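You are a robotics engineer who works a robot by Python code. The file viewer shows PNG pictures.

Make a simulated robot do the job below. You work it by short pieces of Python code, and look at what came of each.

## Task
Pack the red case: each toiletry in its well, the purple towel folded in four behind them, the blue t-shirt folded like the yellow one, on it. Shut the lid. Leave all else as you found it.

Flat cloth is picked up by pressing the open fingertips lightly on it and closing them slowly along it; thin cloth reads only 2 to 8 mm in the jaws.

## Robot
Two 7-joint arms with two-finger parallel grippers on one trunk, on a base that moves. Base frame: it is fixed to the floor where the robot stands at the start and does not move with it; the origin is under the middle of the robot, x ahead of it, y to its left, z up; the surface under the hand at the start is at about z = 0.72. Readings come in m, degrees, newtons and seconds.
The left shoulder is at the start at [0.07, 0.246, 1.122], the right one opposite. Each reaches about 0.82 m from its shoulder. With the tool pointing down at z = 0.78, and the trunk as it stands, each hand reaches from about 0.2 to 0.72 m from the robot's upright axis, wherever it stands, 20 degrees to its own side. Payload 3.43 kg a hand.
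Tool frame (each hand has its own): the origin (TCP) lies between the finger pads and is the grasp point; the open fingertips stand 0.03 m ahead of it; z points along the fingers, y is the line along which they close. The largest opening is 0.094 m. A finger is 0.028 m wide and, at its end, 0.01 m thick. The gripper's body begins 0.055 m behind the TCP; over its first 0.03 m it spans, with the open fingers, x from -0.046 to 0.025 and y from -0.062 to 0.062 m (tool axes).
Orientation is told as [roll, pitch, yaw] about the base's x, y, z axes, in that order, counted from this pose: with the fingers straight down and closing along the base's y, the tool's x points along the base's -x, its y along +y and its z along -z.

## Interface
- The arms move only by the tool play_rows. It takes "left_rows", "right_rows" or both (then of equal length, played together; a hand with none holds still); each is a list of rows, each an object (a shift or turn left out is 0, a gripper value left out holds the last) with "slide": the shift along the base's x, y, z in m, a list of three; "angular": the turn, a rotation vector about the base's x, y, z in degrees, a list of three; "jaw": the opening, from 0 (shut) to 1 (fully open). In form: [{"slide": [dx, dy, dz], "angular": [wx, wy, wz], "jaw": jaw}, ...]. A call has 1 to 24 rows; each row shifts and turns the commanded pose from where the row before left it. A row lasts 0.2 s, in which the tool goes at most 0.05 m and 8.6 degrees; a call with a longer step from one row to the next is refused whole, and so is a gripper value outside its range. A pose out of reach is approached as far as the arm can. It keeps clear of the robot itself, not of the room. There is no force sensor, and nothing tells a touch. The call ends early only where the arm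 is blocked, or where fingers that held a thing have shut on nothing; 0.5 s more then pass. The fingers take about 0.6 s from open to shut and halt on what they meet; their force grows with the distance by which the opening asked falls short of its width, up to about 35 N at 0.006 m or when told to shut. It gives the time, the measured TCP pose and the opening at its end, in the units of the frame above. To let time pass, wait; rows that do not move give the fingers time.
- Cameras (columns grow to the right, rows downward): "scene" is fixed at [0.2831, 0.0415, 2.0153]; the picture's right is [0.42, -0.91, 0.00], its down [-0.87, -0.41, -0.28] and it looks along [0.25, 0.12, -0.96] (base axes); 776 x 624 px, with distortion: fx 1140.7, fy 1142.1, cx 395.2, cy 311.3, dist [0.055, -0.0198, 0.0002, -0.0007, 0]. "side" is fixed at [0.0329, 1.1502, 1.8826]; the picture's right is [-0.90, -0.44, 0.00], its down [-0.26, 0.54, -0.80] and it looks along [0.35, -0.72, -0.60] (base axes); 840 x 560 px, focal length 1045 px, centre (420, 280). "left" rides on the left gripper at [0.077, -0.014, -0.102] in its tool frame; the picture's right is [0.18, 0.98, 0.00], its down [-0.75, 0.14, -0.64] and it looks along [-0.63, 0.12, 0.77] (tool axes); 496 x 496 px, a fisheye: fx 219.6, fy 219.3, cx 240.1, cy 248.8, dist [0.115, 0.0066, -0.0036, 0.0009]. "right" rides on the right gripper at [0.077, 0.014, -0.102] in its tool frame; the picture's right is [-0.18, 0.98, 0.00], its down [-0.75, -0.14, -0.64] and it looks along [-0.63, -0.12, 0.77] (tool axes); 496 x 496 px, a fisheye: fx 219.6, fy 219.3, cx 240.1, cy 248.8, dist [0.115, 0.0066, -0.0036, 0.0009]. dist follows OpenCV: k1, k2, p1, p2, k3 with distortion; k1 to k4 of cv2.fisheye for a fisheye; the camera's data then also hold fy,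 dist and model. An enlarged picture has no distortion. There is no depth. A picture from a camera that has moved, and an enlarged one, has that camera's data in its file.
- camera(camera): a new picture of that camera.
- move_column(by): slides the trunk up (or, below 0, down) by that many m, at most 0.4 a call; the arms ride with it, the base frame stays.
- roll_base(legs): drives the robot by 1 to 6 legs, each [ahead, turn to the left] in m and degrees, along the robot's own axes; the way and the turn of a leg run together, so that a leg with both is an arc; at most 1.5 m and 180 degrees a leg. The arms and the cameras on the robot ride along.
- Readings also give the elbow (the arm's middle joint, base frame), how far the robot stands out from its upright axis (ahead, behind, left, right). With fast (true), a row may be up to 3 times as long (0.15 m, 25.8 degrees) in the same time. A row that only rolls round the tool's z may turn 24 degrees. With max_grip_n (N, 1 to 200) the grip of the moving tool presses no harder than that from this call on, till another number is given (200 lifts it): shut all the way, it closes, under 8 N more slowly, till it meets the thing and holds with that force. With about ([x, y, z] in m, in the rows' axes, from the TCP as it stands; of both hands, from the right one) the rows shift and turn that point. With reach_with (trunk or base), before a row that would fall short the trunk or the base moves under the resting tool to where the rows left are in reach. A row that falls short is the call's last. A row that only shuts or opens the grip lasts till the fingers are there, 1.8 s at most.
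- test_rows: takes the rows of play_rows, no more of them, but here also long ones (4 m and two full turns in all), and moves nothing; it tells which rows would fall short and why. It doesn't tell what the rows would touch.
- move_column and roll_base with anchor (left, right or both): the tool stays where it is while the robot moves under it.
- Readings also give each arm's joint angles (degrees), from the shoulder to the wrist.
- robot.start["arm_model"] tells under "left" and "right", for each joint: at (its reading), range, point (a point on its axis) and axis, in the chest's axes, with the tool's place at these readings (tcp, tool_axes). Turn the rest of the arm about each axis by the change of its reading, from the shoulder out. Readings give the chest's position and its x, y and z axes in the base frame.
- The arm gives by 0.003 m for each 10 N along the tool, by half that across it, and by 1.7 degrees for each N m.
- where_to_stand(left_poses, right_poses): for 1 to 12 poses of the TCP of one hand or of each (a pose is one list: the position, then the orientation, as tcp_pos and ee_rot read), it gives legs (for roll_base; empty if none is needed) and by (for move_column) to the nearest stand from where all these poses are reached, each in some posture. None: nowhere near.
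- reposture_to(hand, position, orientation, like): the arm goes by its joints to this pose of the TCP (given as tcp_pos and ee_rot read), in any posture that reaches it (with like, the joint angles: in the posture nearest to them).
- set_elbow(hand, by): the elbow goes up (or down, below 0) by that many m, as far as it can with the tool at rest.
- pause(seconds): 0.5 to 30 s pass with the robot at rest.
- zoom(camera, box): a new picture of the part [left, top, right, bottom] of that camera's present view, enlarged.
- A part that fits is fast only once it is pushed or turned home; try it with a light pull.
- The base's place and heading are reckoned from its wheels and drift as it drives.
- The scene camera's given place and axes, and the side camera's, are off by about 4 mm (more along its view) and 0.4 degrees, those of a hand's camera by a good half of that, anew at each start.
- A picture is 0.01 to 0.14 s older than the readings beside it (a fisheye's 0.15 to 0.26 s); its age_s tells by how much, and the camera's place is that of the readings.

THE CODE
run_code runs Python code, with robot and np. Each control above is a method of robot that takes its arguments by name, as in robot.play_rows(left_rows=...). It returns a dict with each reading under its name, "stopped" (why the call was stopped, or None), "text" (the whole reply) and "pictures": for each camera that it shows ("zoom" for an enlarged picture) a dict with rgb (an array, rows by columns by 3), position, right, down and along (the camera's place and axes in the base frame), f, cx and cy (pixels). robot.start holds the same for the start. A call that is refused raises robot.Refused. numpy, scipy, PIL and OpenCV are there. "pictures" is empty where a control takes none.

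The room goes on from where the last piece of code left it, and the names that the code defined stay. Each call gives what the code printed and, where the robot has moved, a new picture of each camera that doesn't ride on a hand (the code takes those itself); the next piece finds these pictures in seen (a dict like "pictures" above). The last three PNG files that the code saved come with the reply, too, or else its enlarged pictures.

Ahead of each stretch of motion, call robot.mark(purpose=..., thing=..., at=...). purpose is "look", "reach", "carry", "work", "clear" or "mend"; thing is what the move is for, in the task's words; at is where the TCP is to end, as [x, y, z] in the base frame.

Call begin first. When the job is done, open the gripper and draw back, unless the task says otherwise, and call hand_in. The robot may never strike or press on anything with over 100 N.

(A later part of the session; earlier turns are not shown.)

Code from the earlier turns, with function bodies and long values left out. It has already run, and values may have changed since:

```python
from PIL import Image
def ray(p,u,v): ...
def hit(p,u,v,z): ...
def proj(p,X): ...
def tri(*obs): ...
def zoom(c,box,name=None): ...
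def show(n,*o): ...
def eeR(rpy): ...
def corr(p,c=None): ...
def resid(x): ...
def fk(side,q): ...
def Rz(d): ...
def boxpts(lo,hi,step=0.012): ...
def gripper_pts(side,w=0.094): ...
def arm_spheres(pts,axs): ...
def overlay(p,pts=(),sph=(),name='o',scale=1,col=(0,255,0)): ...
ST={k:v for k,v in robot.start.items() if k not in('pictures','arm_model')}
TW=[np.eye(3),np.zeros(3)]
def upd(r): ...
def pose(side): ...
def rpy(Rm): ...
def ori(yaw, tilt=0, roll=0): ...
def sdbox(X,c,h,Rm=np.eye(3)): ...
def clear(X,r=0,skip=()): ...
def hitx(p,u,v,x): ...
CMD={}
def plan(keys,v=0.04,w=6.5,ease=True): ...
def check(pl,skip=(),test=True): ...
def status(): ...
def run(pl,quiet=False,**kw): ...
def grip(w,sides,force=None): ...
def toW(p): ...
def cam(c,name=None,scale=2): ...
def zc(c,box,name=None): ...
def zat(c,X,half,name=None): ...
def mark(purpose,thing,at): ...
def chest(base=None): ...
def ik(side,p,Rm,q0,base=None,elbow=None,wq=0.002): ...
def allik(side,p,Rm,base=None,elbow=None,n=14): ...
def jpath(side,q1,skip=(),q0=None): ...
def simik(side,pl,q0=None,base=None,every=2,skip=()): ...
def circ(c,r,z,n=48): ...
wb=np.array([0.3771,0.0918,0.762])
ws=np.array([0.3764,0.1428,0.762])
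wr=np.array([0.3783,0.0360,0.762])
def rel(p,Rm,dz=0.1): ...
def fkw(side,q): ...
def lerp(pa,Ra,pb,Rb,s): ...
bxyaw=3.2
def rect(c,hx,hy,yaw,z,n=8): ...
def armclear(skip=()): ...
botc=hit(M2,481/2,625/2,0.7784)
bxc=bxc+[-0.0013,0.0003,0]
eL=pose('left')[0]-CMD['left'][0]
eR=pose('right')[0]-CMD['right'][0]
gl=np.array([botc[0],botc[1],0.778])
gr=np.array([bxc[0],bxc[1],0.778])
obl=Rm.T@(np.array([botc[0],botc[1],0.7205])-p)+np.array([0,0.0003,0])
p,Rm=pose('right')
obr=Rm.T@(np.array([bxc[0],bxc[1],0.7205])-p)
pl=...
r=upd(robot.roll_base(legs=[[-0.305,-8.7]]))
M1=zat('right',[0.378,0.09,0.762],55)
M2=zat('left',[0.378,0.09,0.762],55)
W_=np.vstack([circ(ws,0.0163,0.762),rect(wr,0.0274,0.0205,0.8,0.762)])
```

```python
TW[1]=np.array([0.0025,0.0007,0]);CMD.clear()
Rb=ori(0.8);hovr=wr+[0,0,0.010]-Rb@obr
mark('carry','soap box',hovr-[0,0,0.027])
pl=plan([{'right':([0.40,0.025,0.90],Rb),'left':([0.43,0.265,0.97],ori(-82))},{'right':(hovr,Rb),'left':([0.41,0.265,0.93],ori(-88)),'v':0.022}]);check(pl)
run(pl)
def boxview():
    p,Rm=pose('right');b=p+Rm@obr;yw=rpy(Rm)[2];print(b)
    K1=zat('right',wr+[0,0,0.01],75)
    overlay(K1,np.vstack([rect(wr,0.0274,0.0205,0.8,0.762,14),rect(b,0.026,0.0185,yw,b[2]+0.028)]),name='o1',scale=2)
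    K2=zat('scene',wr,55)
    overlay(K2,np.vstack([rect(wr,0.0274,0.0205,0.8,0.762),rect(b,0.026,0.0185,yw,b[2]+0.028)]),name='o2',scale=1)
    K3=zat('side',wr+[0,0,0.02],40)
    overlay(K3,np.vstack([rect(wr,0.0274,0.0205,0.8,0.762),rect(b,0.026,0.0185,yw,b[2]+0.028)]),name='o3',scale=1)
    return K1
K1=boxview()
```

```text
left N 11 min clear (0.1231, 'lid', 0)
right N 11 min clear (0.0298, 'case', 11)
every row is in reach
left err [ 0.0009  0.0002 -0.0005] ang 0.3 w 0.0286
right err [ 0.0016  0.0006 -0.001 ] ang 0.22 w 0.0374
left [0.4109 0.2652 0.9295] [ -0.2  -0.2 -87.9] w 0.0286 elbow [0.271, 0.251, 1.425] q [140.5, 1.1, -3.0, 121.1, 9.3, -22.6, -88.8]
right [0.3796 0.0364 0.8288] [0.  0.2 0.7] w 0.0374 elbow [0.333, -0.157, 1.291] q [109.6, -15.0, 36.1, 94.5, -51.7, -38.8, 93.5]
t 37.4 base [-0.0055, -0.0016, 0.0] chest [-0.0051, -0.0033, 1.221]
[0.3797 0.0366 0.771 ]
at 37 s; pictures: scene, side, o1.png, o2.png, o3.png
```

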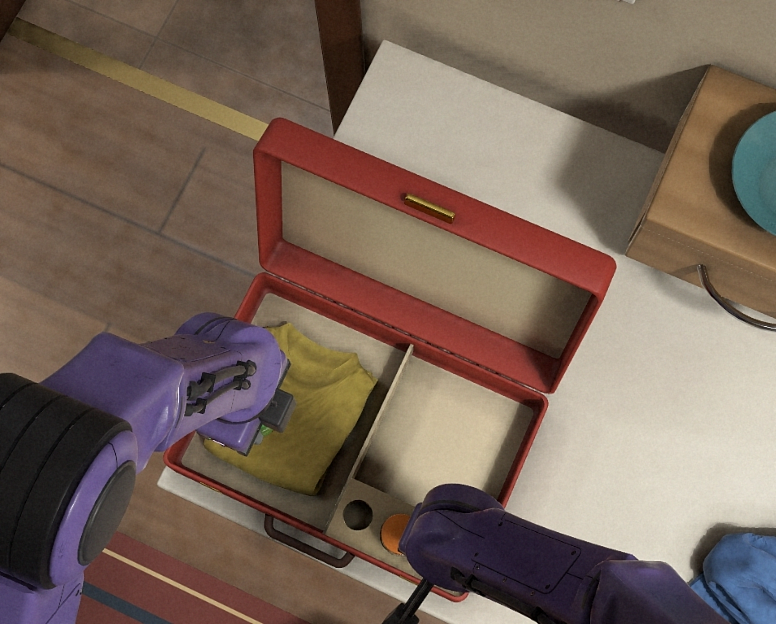

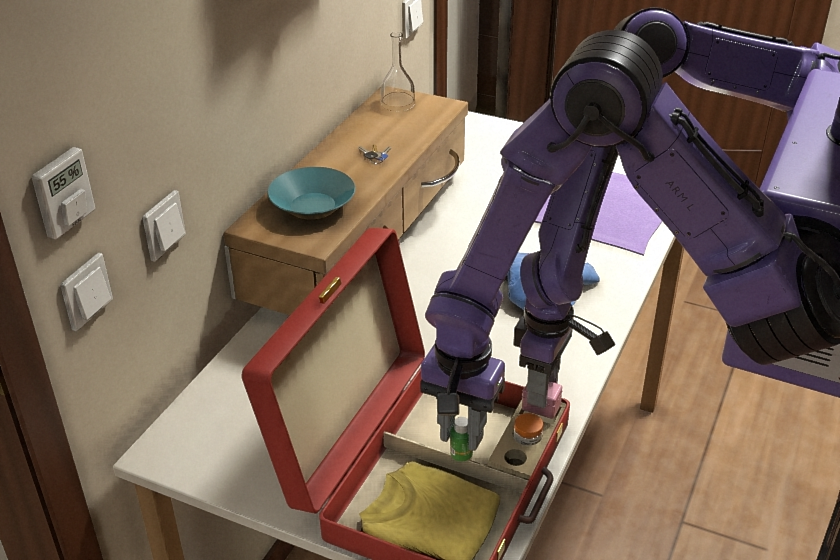

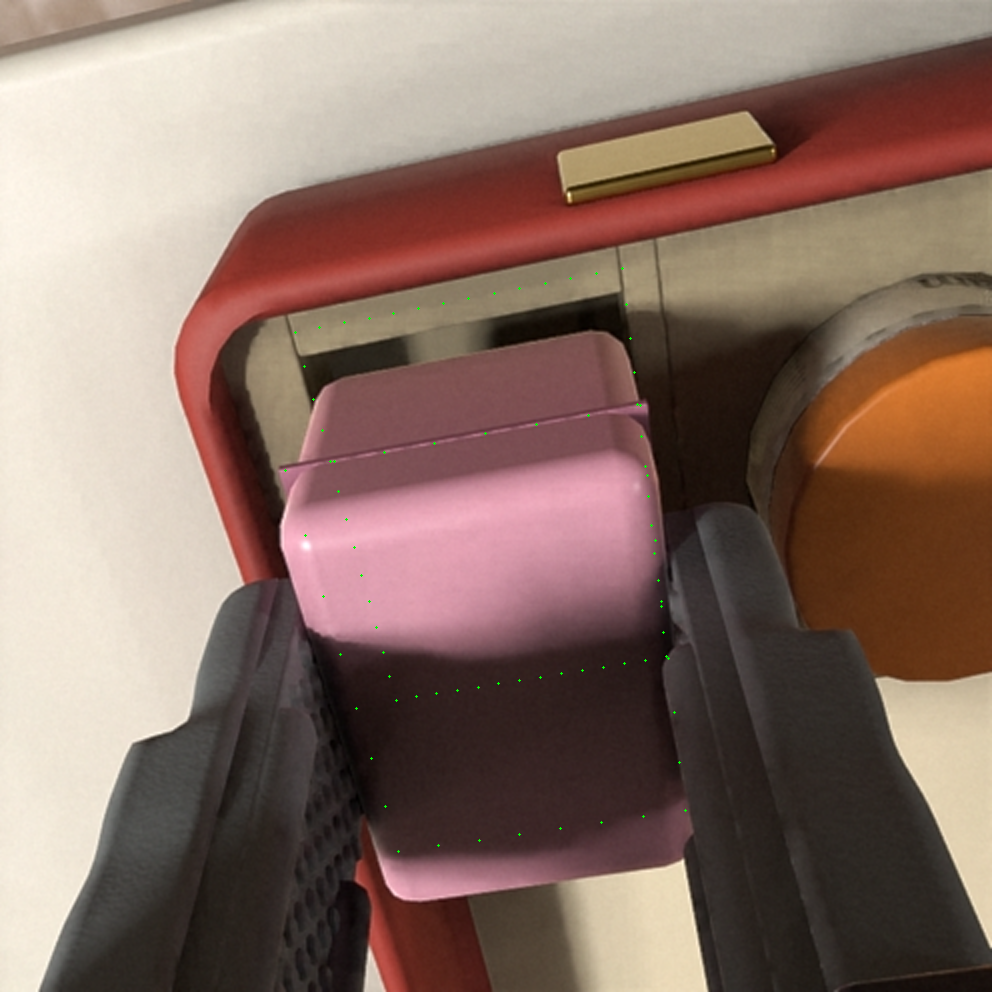

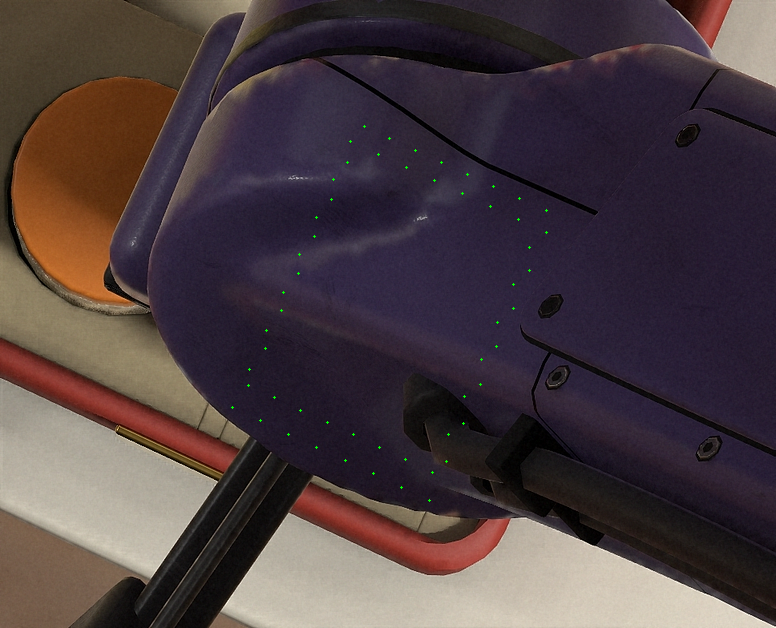

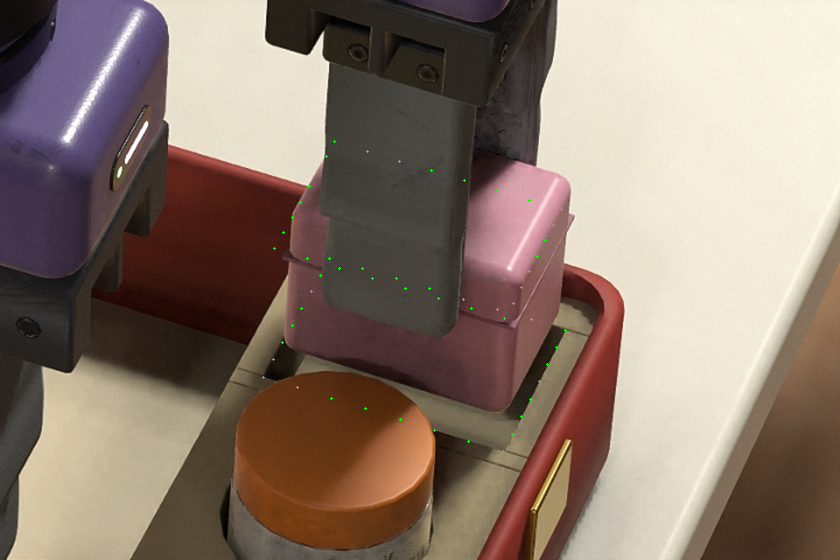

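```python
f1=hit(K1,299/2,357/2,0.762);f2=hit(K1,623/2,294/2,0.762);print(f1,f2)
wobs=(f1+f2)/2+Rz(0.8)@[0.0274,0,0];p,Rm=pose('right');b=p+Rm@obr;print(wobs,wobs-b)
K3=zat('side',wr+[0,0,0.02],40)
for z in (0.799,0.798,0.797): print(z,(hit(K3,282,256,z)+hit(K3,575,215,z))/2,hit(K3,516,326,z))
```

```text
[0.3543 0.0149 0.762 ] [0.3537 0.056  0.762 ]
[0.3814 0.0358 0.762 ] [ 0.0017 -0.0008 -0.009 ]
0.799 [0.3769 0.0375 0.799 ] [0.3505 0.0558 0.799 ]
0.798 [0.3772 0.0365 0.798 ] [0.3508 0.0548 0.798 ]
0.797 [0.3775 0.0355 0.797 ] [0.3511 0.0538 0.797 ]
at 37 s; pictures: 147_zoom.png
```

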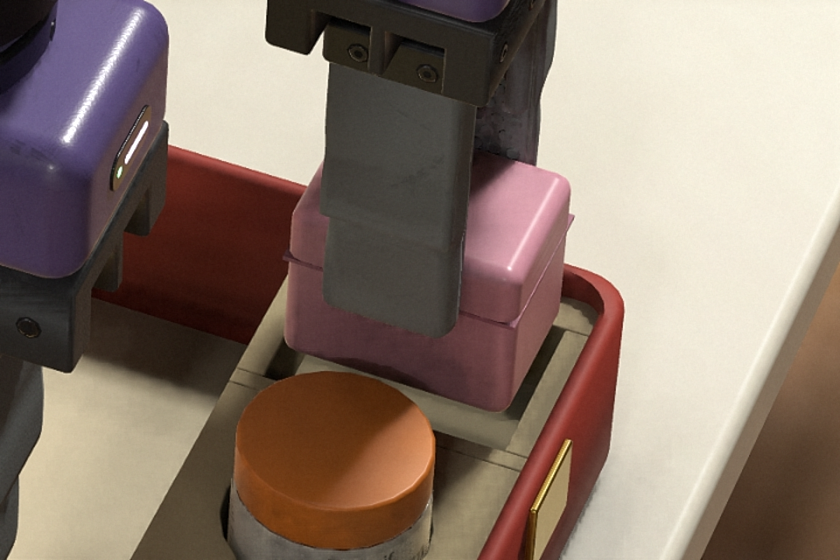

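```python
c0=CMD['right'][0];sh=np.array([0.0013,-0.0006,0])
run(plan([{'right':(c0+sh+[0,0,-0.005],),'n':2},{'right':(c0+sh+[0,0,-0.026],),'n':3}]))
K1=zat('right',wr+[0,0,0.01],85,'k1');K3=zat('side',wr+[0,0,0.01],40,'k3')
```

```text
right err [ 0.0012  0.0006 -0.0006] ang 0.22 w 0.0374
left [0.4112 0.2656 0.9294] [ -0.2  -0.2 -87.8] w 0.0286 elbow [0.272, 0.252, 1.426] q [140.2, 1.2, -3.1, 121.0, 9.3, -22.5, -88.8]
right [0.3805 0.0358 0.8032] [0.  0.2 0.7] w 0.0374 elbow [0.343, -0.1689, 1.258] q [102.1, -12.3, 37.4, 91.0, -60.0, -42.1, 97.9]
t 39.0 base [-0.0055, -0.0016, 0.0] chest [-0.0052, -0.0031, 1.2222]
at 39 s; pictures: scene, side, k1.png, k3.png
```

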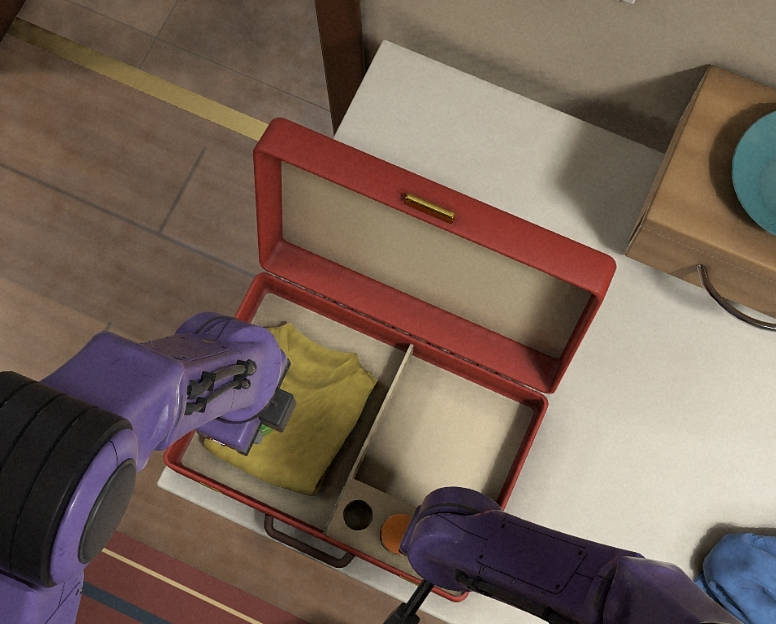

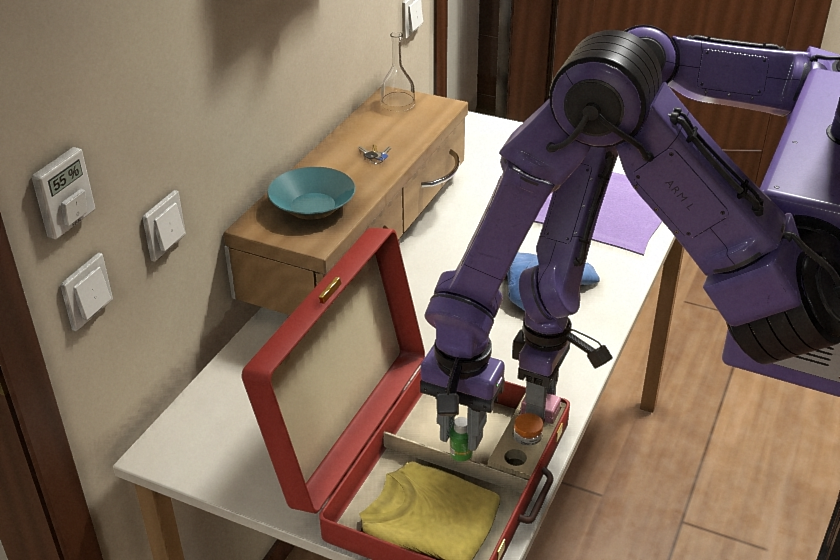

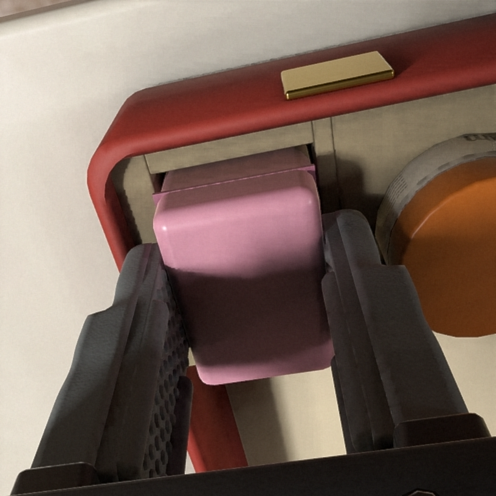

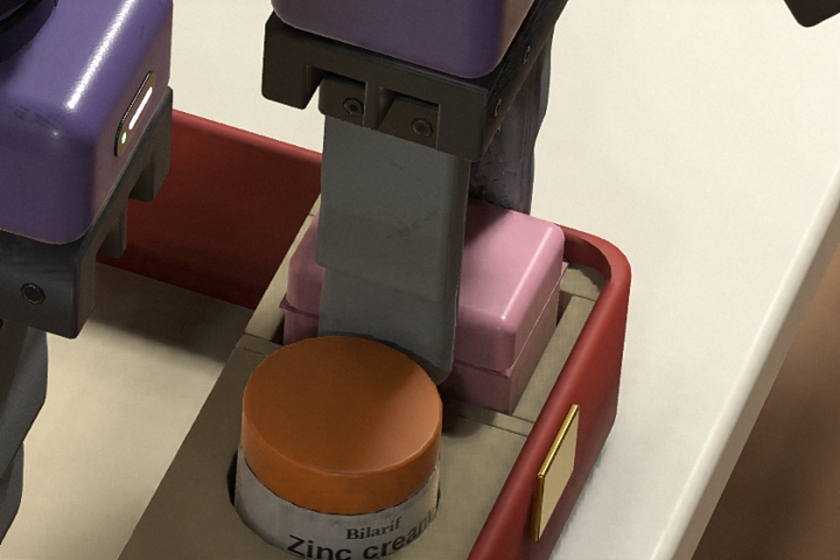

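```python
mark('clear','soap box',CMD['right'][0]+[0,0,0.05])
grip(0.0445,['right'])
Rb=ori(-88);hovl=ws+[0.002,0,0.012]-Rb@obl-(pose('left')[0]-CMD['left'][0])
c0=CMD['right'][0]
run(plan([{'right':(c0+[0,0,0.04],),'n':2}]),quiet=True)
mark('carry','green bottle',hovl-[0,0,0.029])
pl=plan([{'right':([0.40,-0.10,0.90],ori(0),0.06),'left':([0.392,0.21,0.90],)},{'right':([0.43,-0.23,0.93],),'left':(hovl+[0,0.004,0.035],Rb)},{'right':([0.44,-0.28,0.93],),'left':(hovl,Rb),'n':3}]);check(pl)
run(pl)
def botview():
    p,Rm=pose('left');b=p+Rm@obl;print(b)
    K1=zat('left',ws+[0,0,0.01],70)
    overlay(K1,np.vstack([circ(ws,0.0163,0.762),circ(b,0.0148,b[2]),circ(b,0.0095,b[2]+0.058)]),name='o1',scale=2)
    K3=zat('side',ws+[0,0,0.02],40)
    overlay(K3,np.vstack([circ(ws,0.0163,0.762),circ(b,0.0148,b[2]),circ(b,0.0095,b[2]+0.058)]),name='o3',scale=1)
    return K1,K3
K1,K3=botview()
```

```text
grip None [0.0445]
left N 11 min clear (0.0322, 'case', 11)
right N 11 min clear (0.0438, 'case', 0)
every row is in reach
left err [ 0.0013  0.     -0.0005] ang 0.3 w 0.0286
right err [ 0.0017  0.0004 -0.0007] ang 0.3 w 0.0605
left [0.379  0.142  0.8317] [ -0.2  -0.1 -87.8] w 0.0286 elbow [0.31, 0.157, 1.35] q [123.5, -16.6, 9.3, 115.3, 14.0, -8.0, -79.1]
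right [ 0.4417 -0.2796  0.9293] [0.1 0.2 0.2] w 0.0605 elbow [0.249, -0.438, 1.347] q [131.4, 42.9, 20.4, 114.6, -58.2, -53.4, 60.0]
t 43.4 base [-0.0055, -0.0016, 0.0] chest [-0.0052, -0.0036, 1.2222]
[0.3782 0.1423 0.7742]
at 43 s; pictures: scene, side, o1.png, o3.png
```

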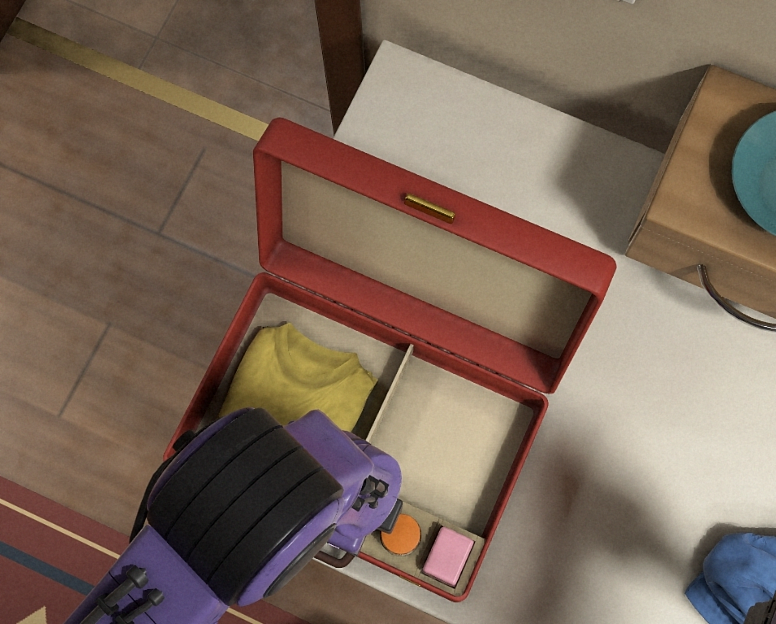

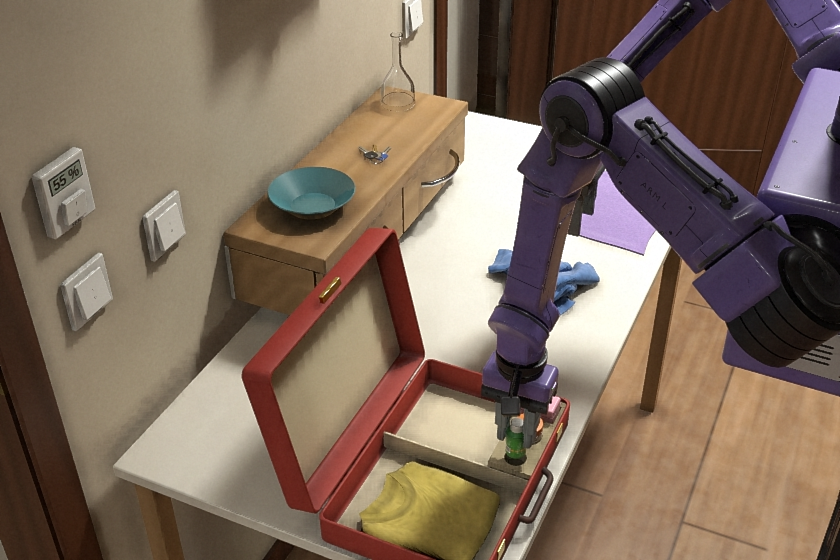

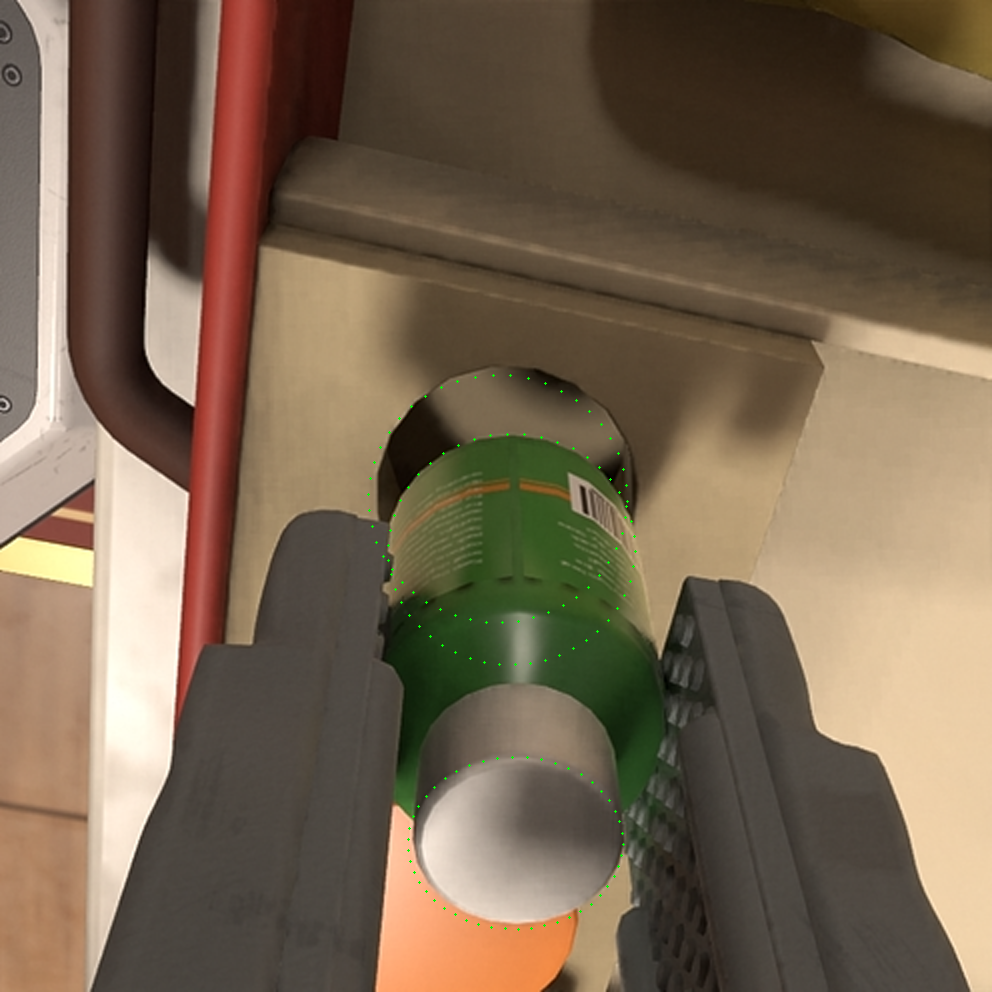

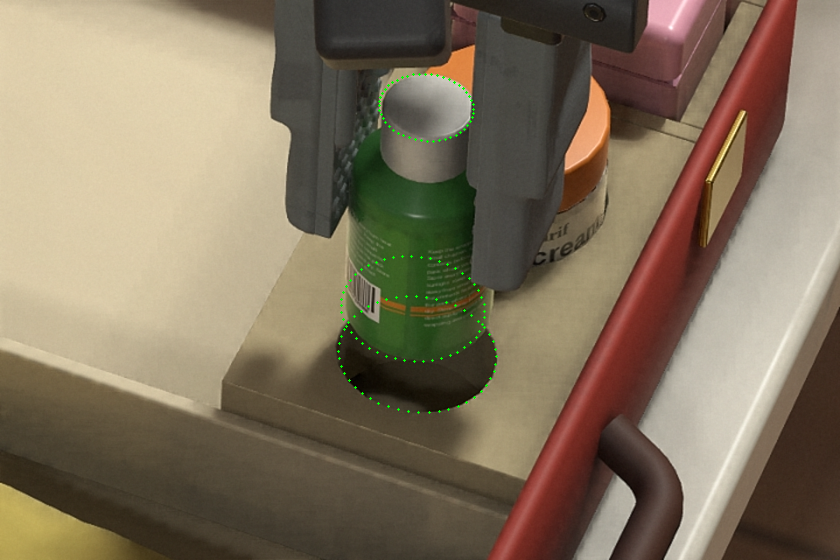

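```python
c0=CMD['left'][0];sh=np.array([-0.001,0.0012,0])
run(plan([{'left':(c0+sh+[0,0,-0.006],),'n':2},{'left':(c0+sh+[0,0,-0.0297],),'n':3}]))
K3=zat('side',ws+[0,0,0.01],40,'k3')
T1=cam('right','t1')
T2=zat('right',[0.5,-0.31,0.73],95,'t2')
```

```text
left err [ 0.0016  0.0001 -0.0001] ang 0.24 w 0.0286
left [0.3783 0.1433 0.8024] [ -0.2  -0.1 -87.9] w 0.0286 elbow [0.322, 0.157, 1.324] q [117.5, -16.8, 7.8, 111.8, 12.8, -5.4, -79.7]
right [ 0.4417 -0.2794  0.9293] [0.  0.2 0.2] w 0.0605 elbow [0.249, -0.438, 1.347] q [131.4, 42.8, 20.4, 114.6, -58.3, -53.4, 60.1]
t 44.8 base [-0.0055, -0.0016, 0.0] chest [-0.0052, -0.0036, 1.2222]
at 45 s; pictures: scene, side, k3.png, t1.png, t2.png
```

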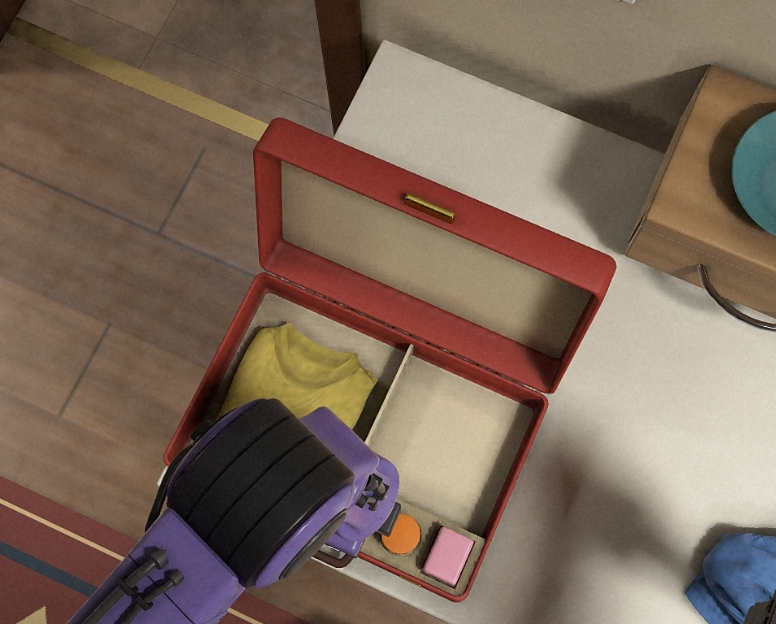

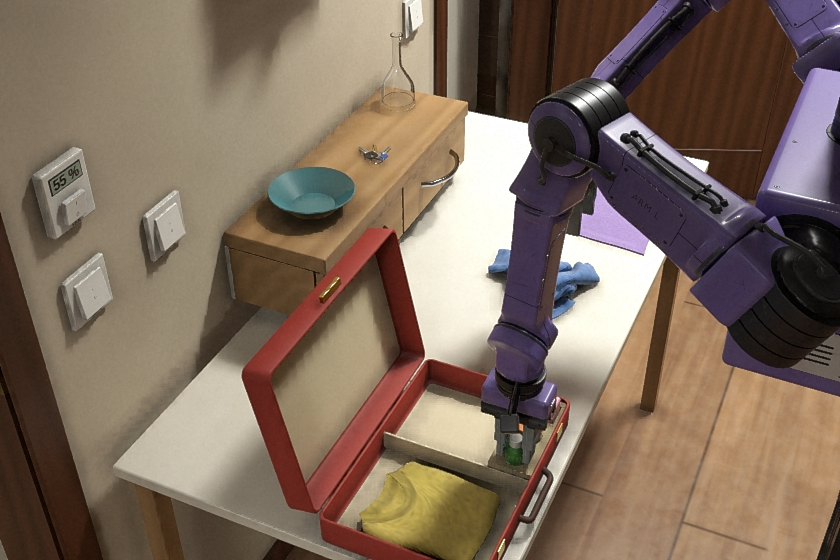

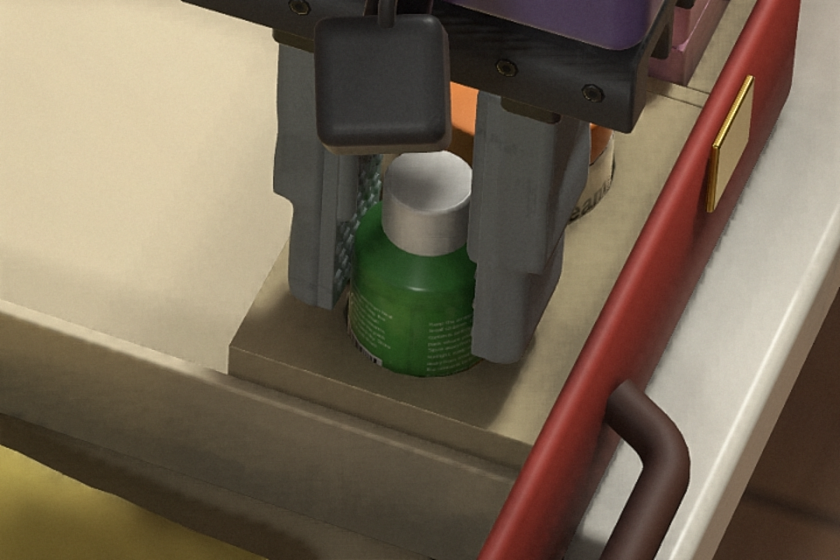

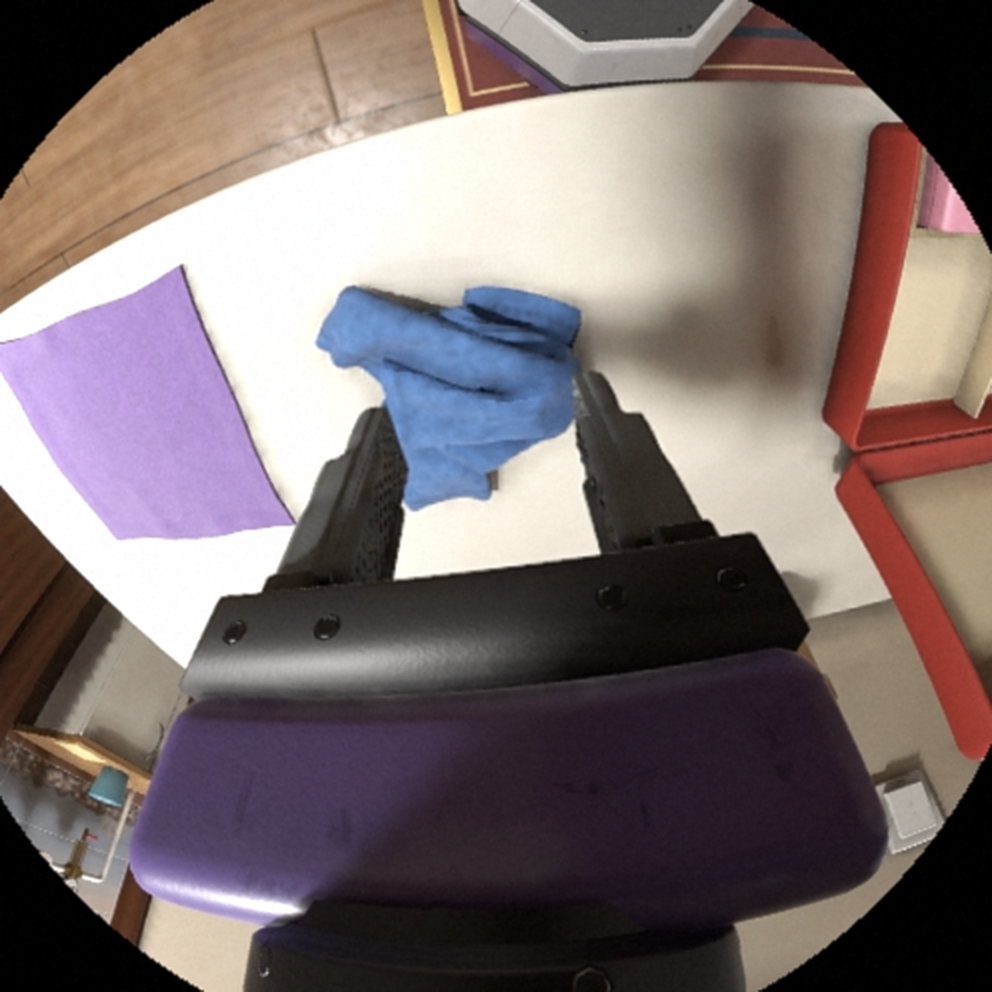

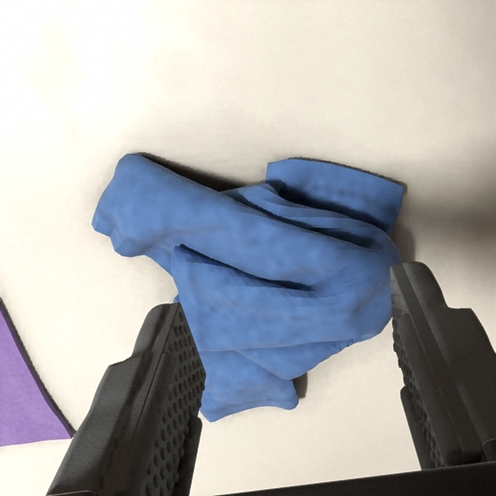

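```python
mark('clear','green bottle',CMD['left'][0]+[0,0,0.06])
grip(0.039,['left'])
c0=CMD['left'][0]
pl=plan([{'left':(c0+[0,0,0.055],),'n':2.5},{'left':([0.40,0.06,0.91],ori(-92),0.045),'right':([0.425,-0.27,0.925],ori(50),0.05)},{'left':([0.42,-0.05,0.92],ori(-94),0.045),'right':([0.41,-0.26,0.92],ori(86),0.045)}],w=7.5);check(pl)
run(pl)
K3=zat('side',wb+[0,0,0.01],50,'k3');K2=zat('scene',wb,70,'k2')
```

```text
grip None [0.0387]
left N 17 min clear (0.0025, 'case', 0)
right N 17 min clear (0.17, 'table', 17)
every row is in reach
left err [ 0.0008 -0.0002  0.    ] ang 0.3 w 0.0446
right err [ 0.0014  0.0004 -0.0006] ang 0.2 w 0.0464
left [ 0.4208 -0.0502  0.92  ] [ -0.1   0.2 -93.8] w 0.0446 elbow [0.308, 0.153, 1.352] q [122.8, -14.6, 38.4, 92.7, -28.3, -46.6, -15.2]
right [ 0.4114 -0.2596  0.9194] [-0.   0.2 86. ] w 0.0464 elbow [0.237, -0.469, 1.308] q [124.4, 52.3, 30.1, 120.9, -70.0, -62.6, -12.1]
t 50.6 base [-0.0055, -0.0016, 0.0] chest [-0.0053, -0.0035, 1.2224]
at 51 s; pictures: scene, side, k3.png, k2.png
```

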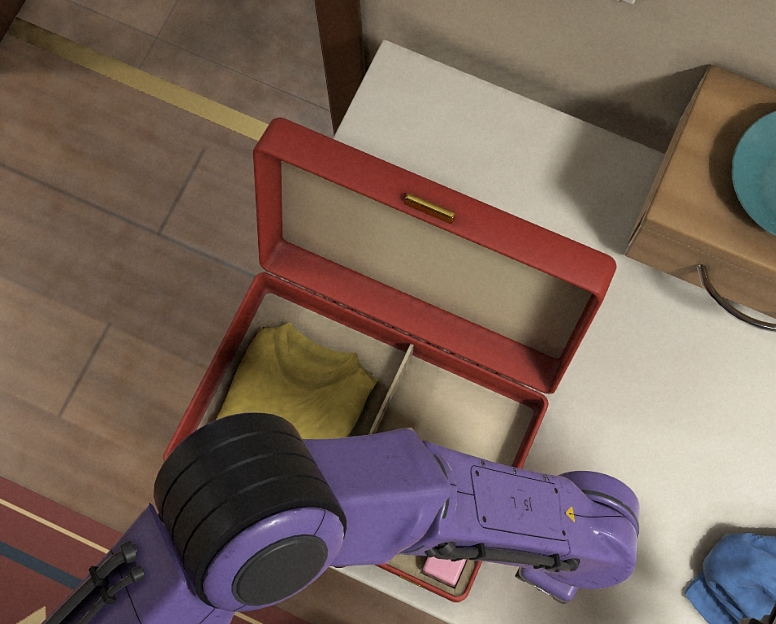

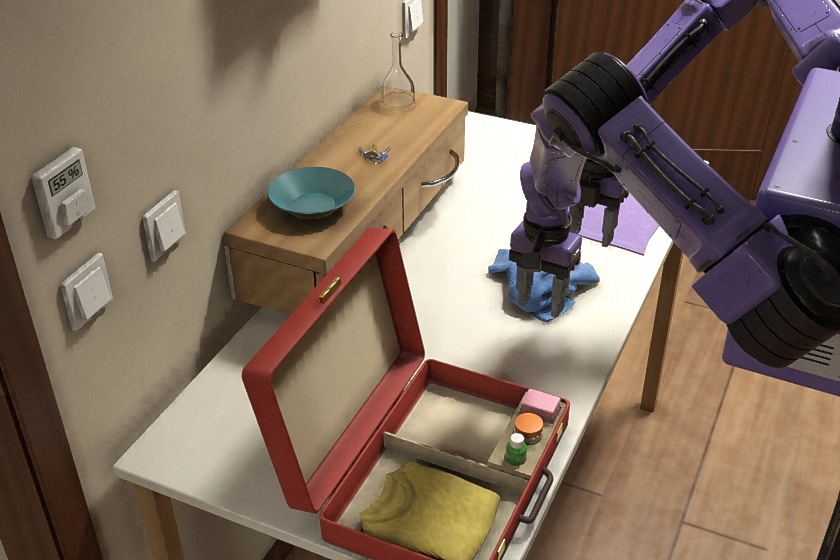

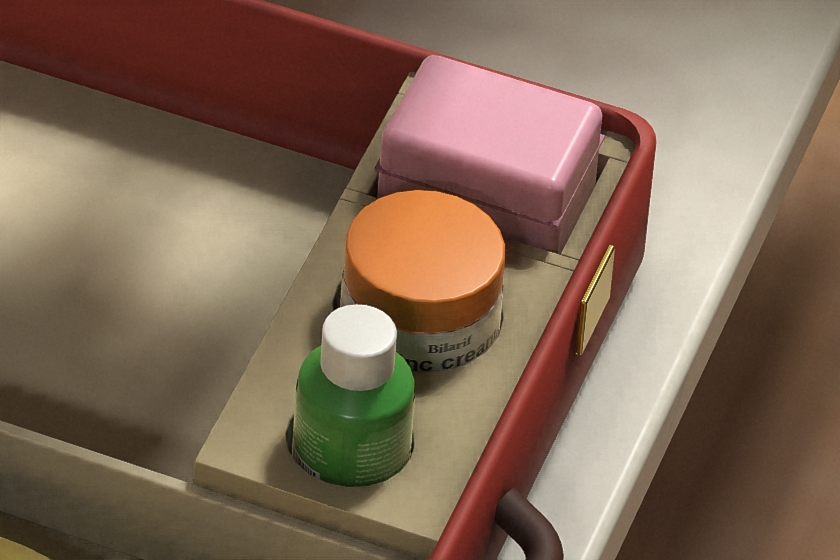

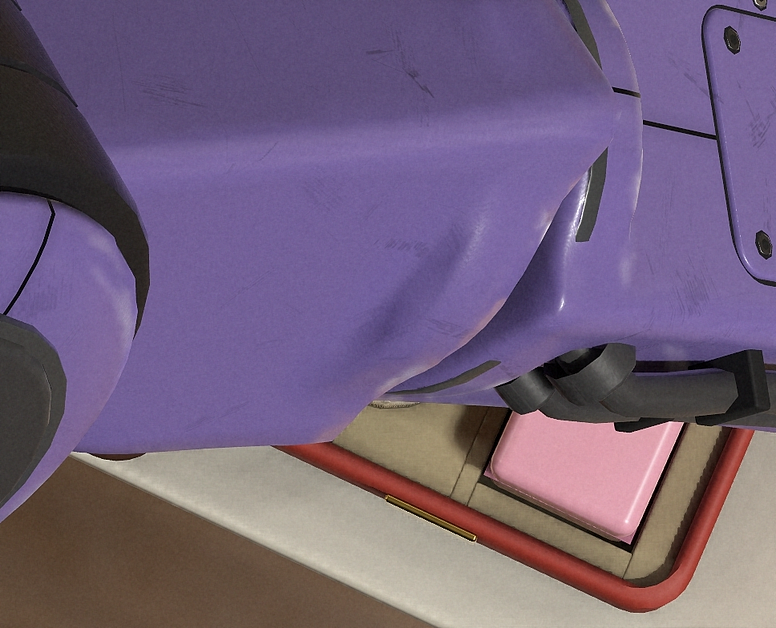

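```python
T3=zat('right',[0.5,-0.31,0.73],90);T4=zat('left',[0.5,-0.31,0.73],60);T5=cam('right')
for n,t in(('t3',T3),('t4',T4),('t5',T5)): Image.fromarray(t['rgb']).resize((992,992),Image.LANCZOS).save(n+'.png')
def stand(x,y,h=0):
    b=ST['robot x, y, heading'];t=TW[0].T@(np.array([x,y,0])-TW[1]);d=t[:2]-b[:2]
    a=np.degrees(np.arctan2(d[1],d[0]));h0=np.degrees(np.arctan2(TW[0][1,0],TW[0][0,0]))
    return a,np.linalg.norm(d),b[2],h-h0
print(stand(0.065,-0.455))
```

```text
(np.float64(-81.4834256769553), np.float64(0.4591631627210528), 0.0, np.float64(0.0))
at 51 s; pictures: t3.png, t4.png, t5.png
```

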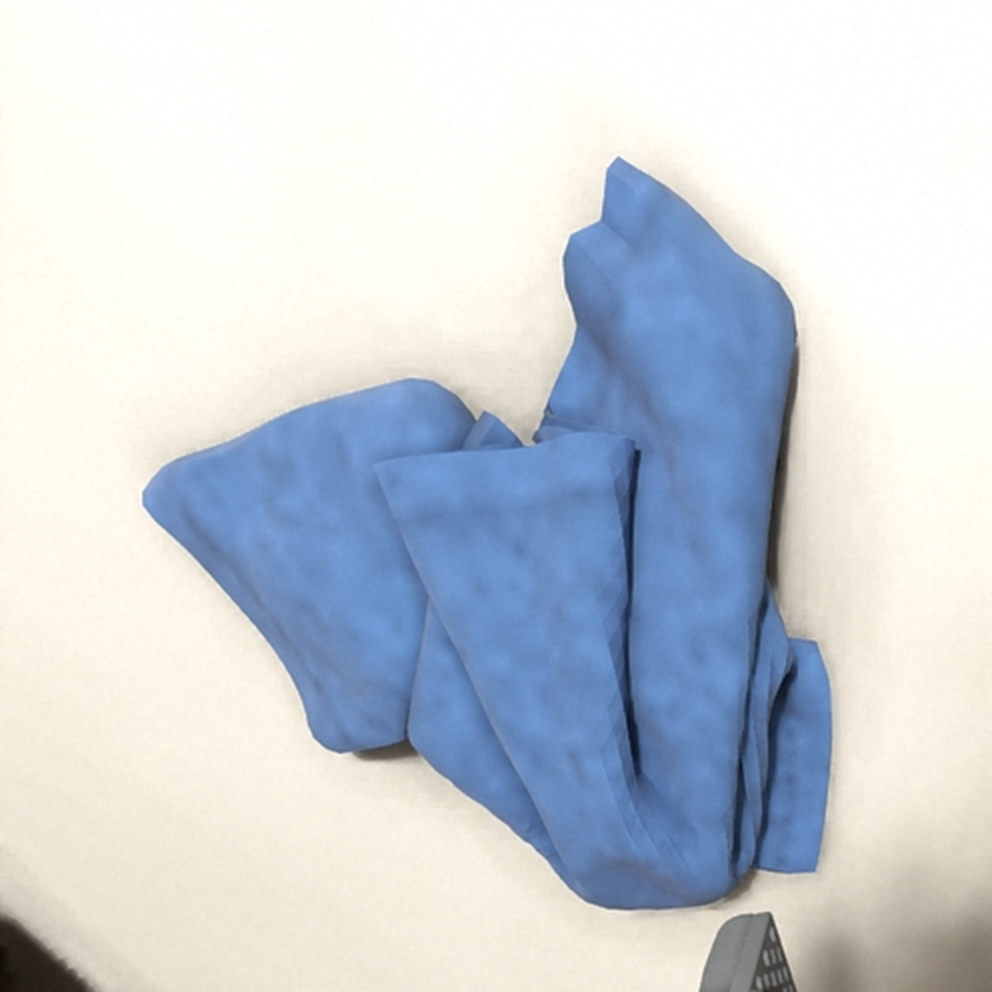

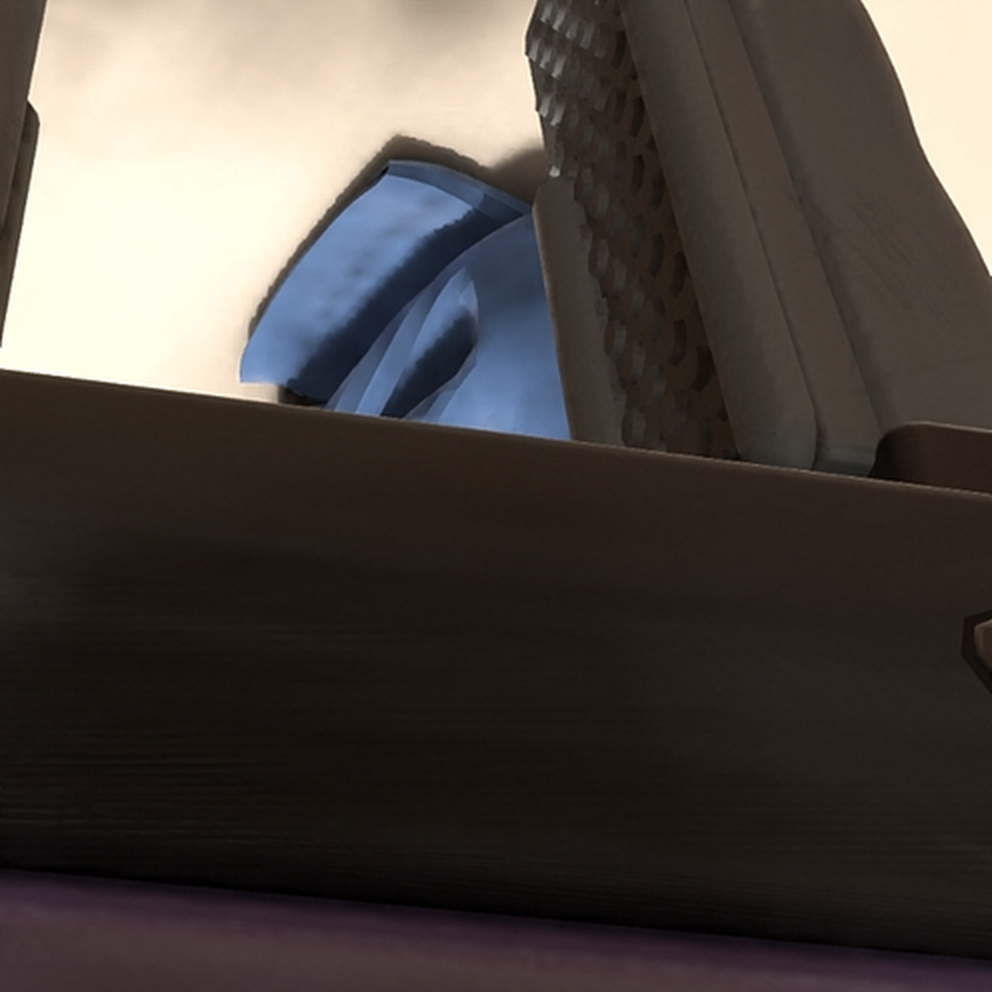

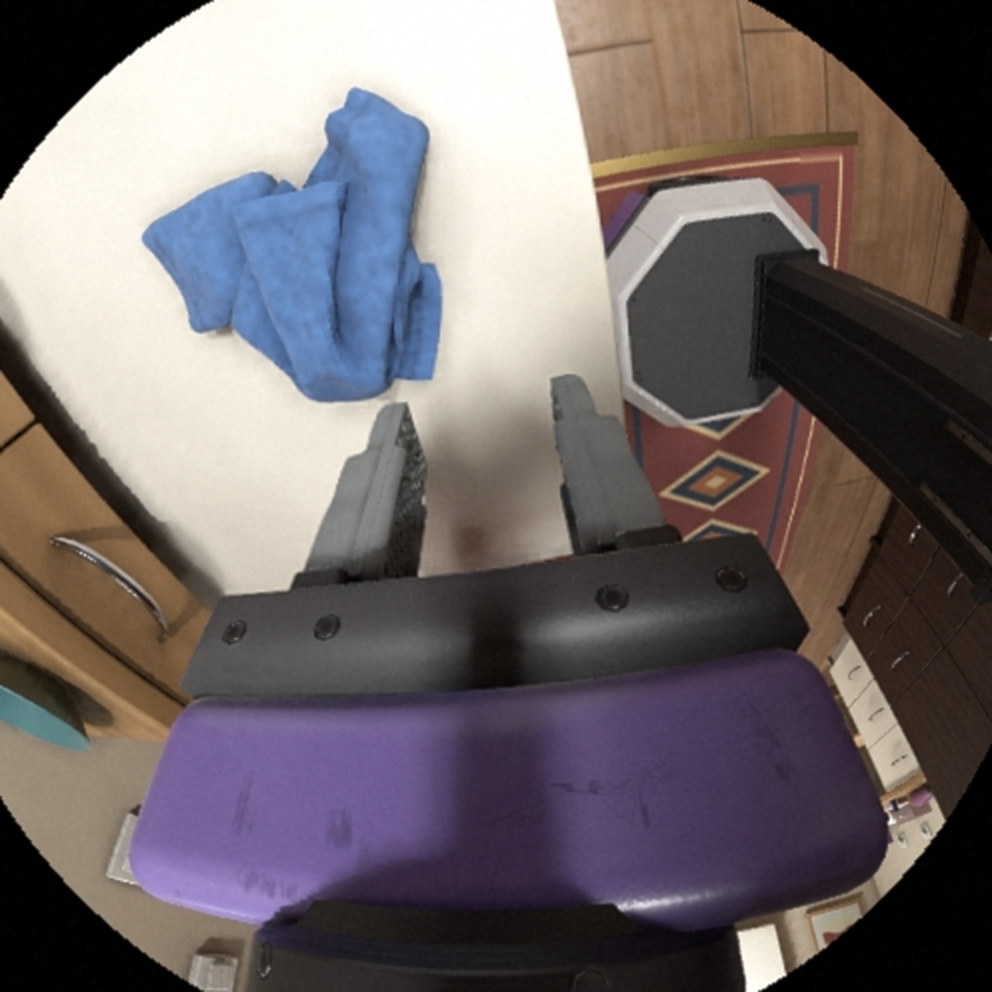

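```python
mark('reach','purple towel',[0.48,-0.52,0.752])
r=upd(robot.roll_base(legs=[[0,-81.5],[0.459,0],[0,81.5]]));print(r['stopped']);CMD.clear();status();print(ST['chest axes'])
U1=cam('left','u1');U2=cam('right','u2')
```

```text
None
left [ 0.476  -0.5116  0.9193] [  0.    0.1 -94.2] w 0.0446 elbow [0.365, -0.307, 1.352] q [122.8, -14.6, 38.3, 92.8, -28.3, -46.3, -15.3]
right [ 0.4653 -0.7217  0.9191] [ 0.   0.2 85.5] w 0.0464 elbow [0.289, -0.928, 1.308] q [124.5, 52.2, 30.0, 120.8, -69.9, -62.5, -12.2]
t 60.5 base [0.0522, -0.4622, -0.3] chest [0.0502, -0.4623, 1.2224]
[[1.0, -0.0031, 0.0], [0.0031, 1.0, 0.0005], [0.0, -0.0005, 1.0]]
at 60 s; pictures: scene, side, u1.png, u2.png
```

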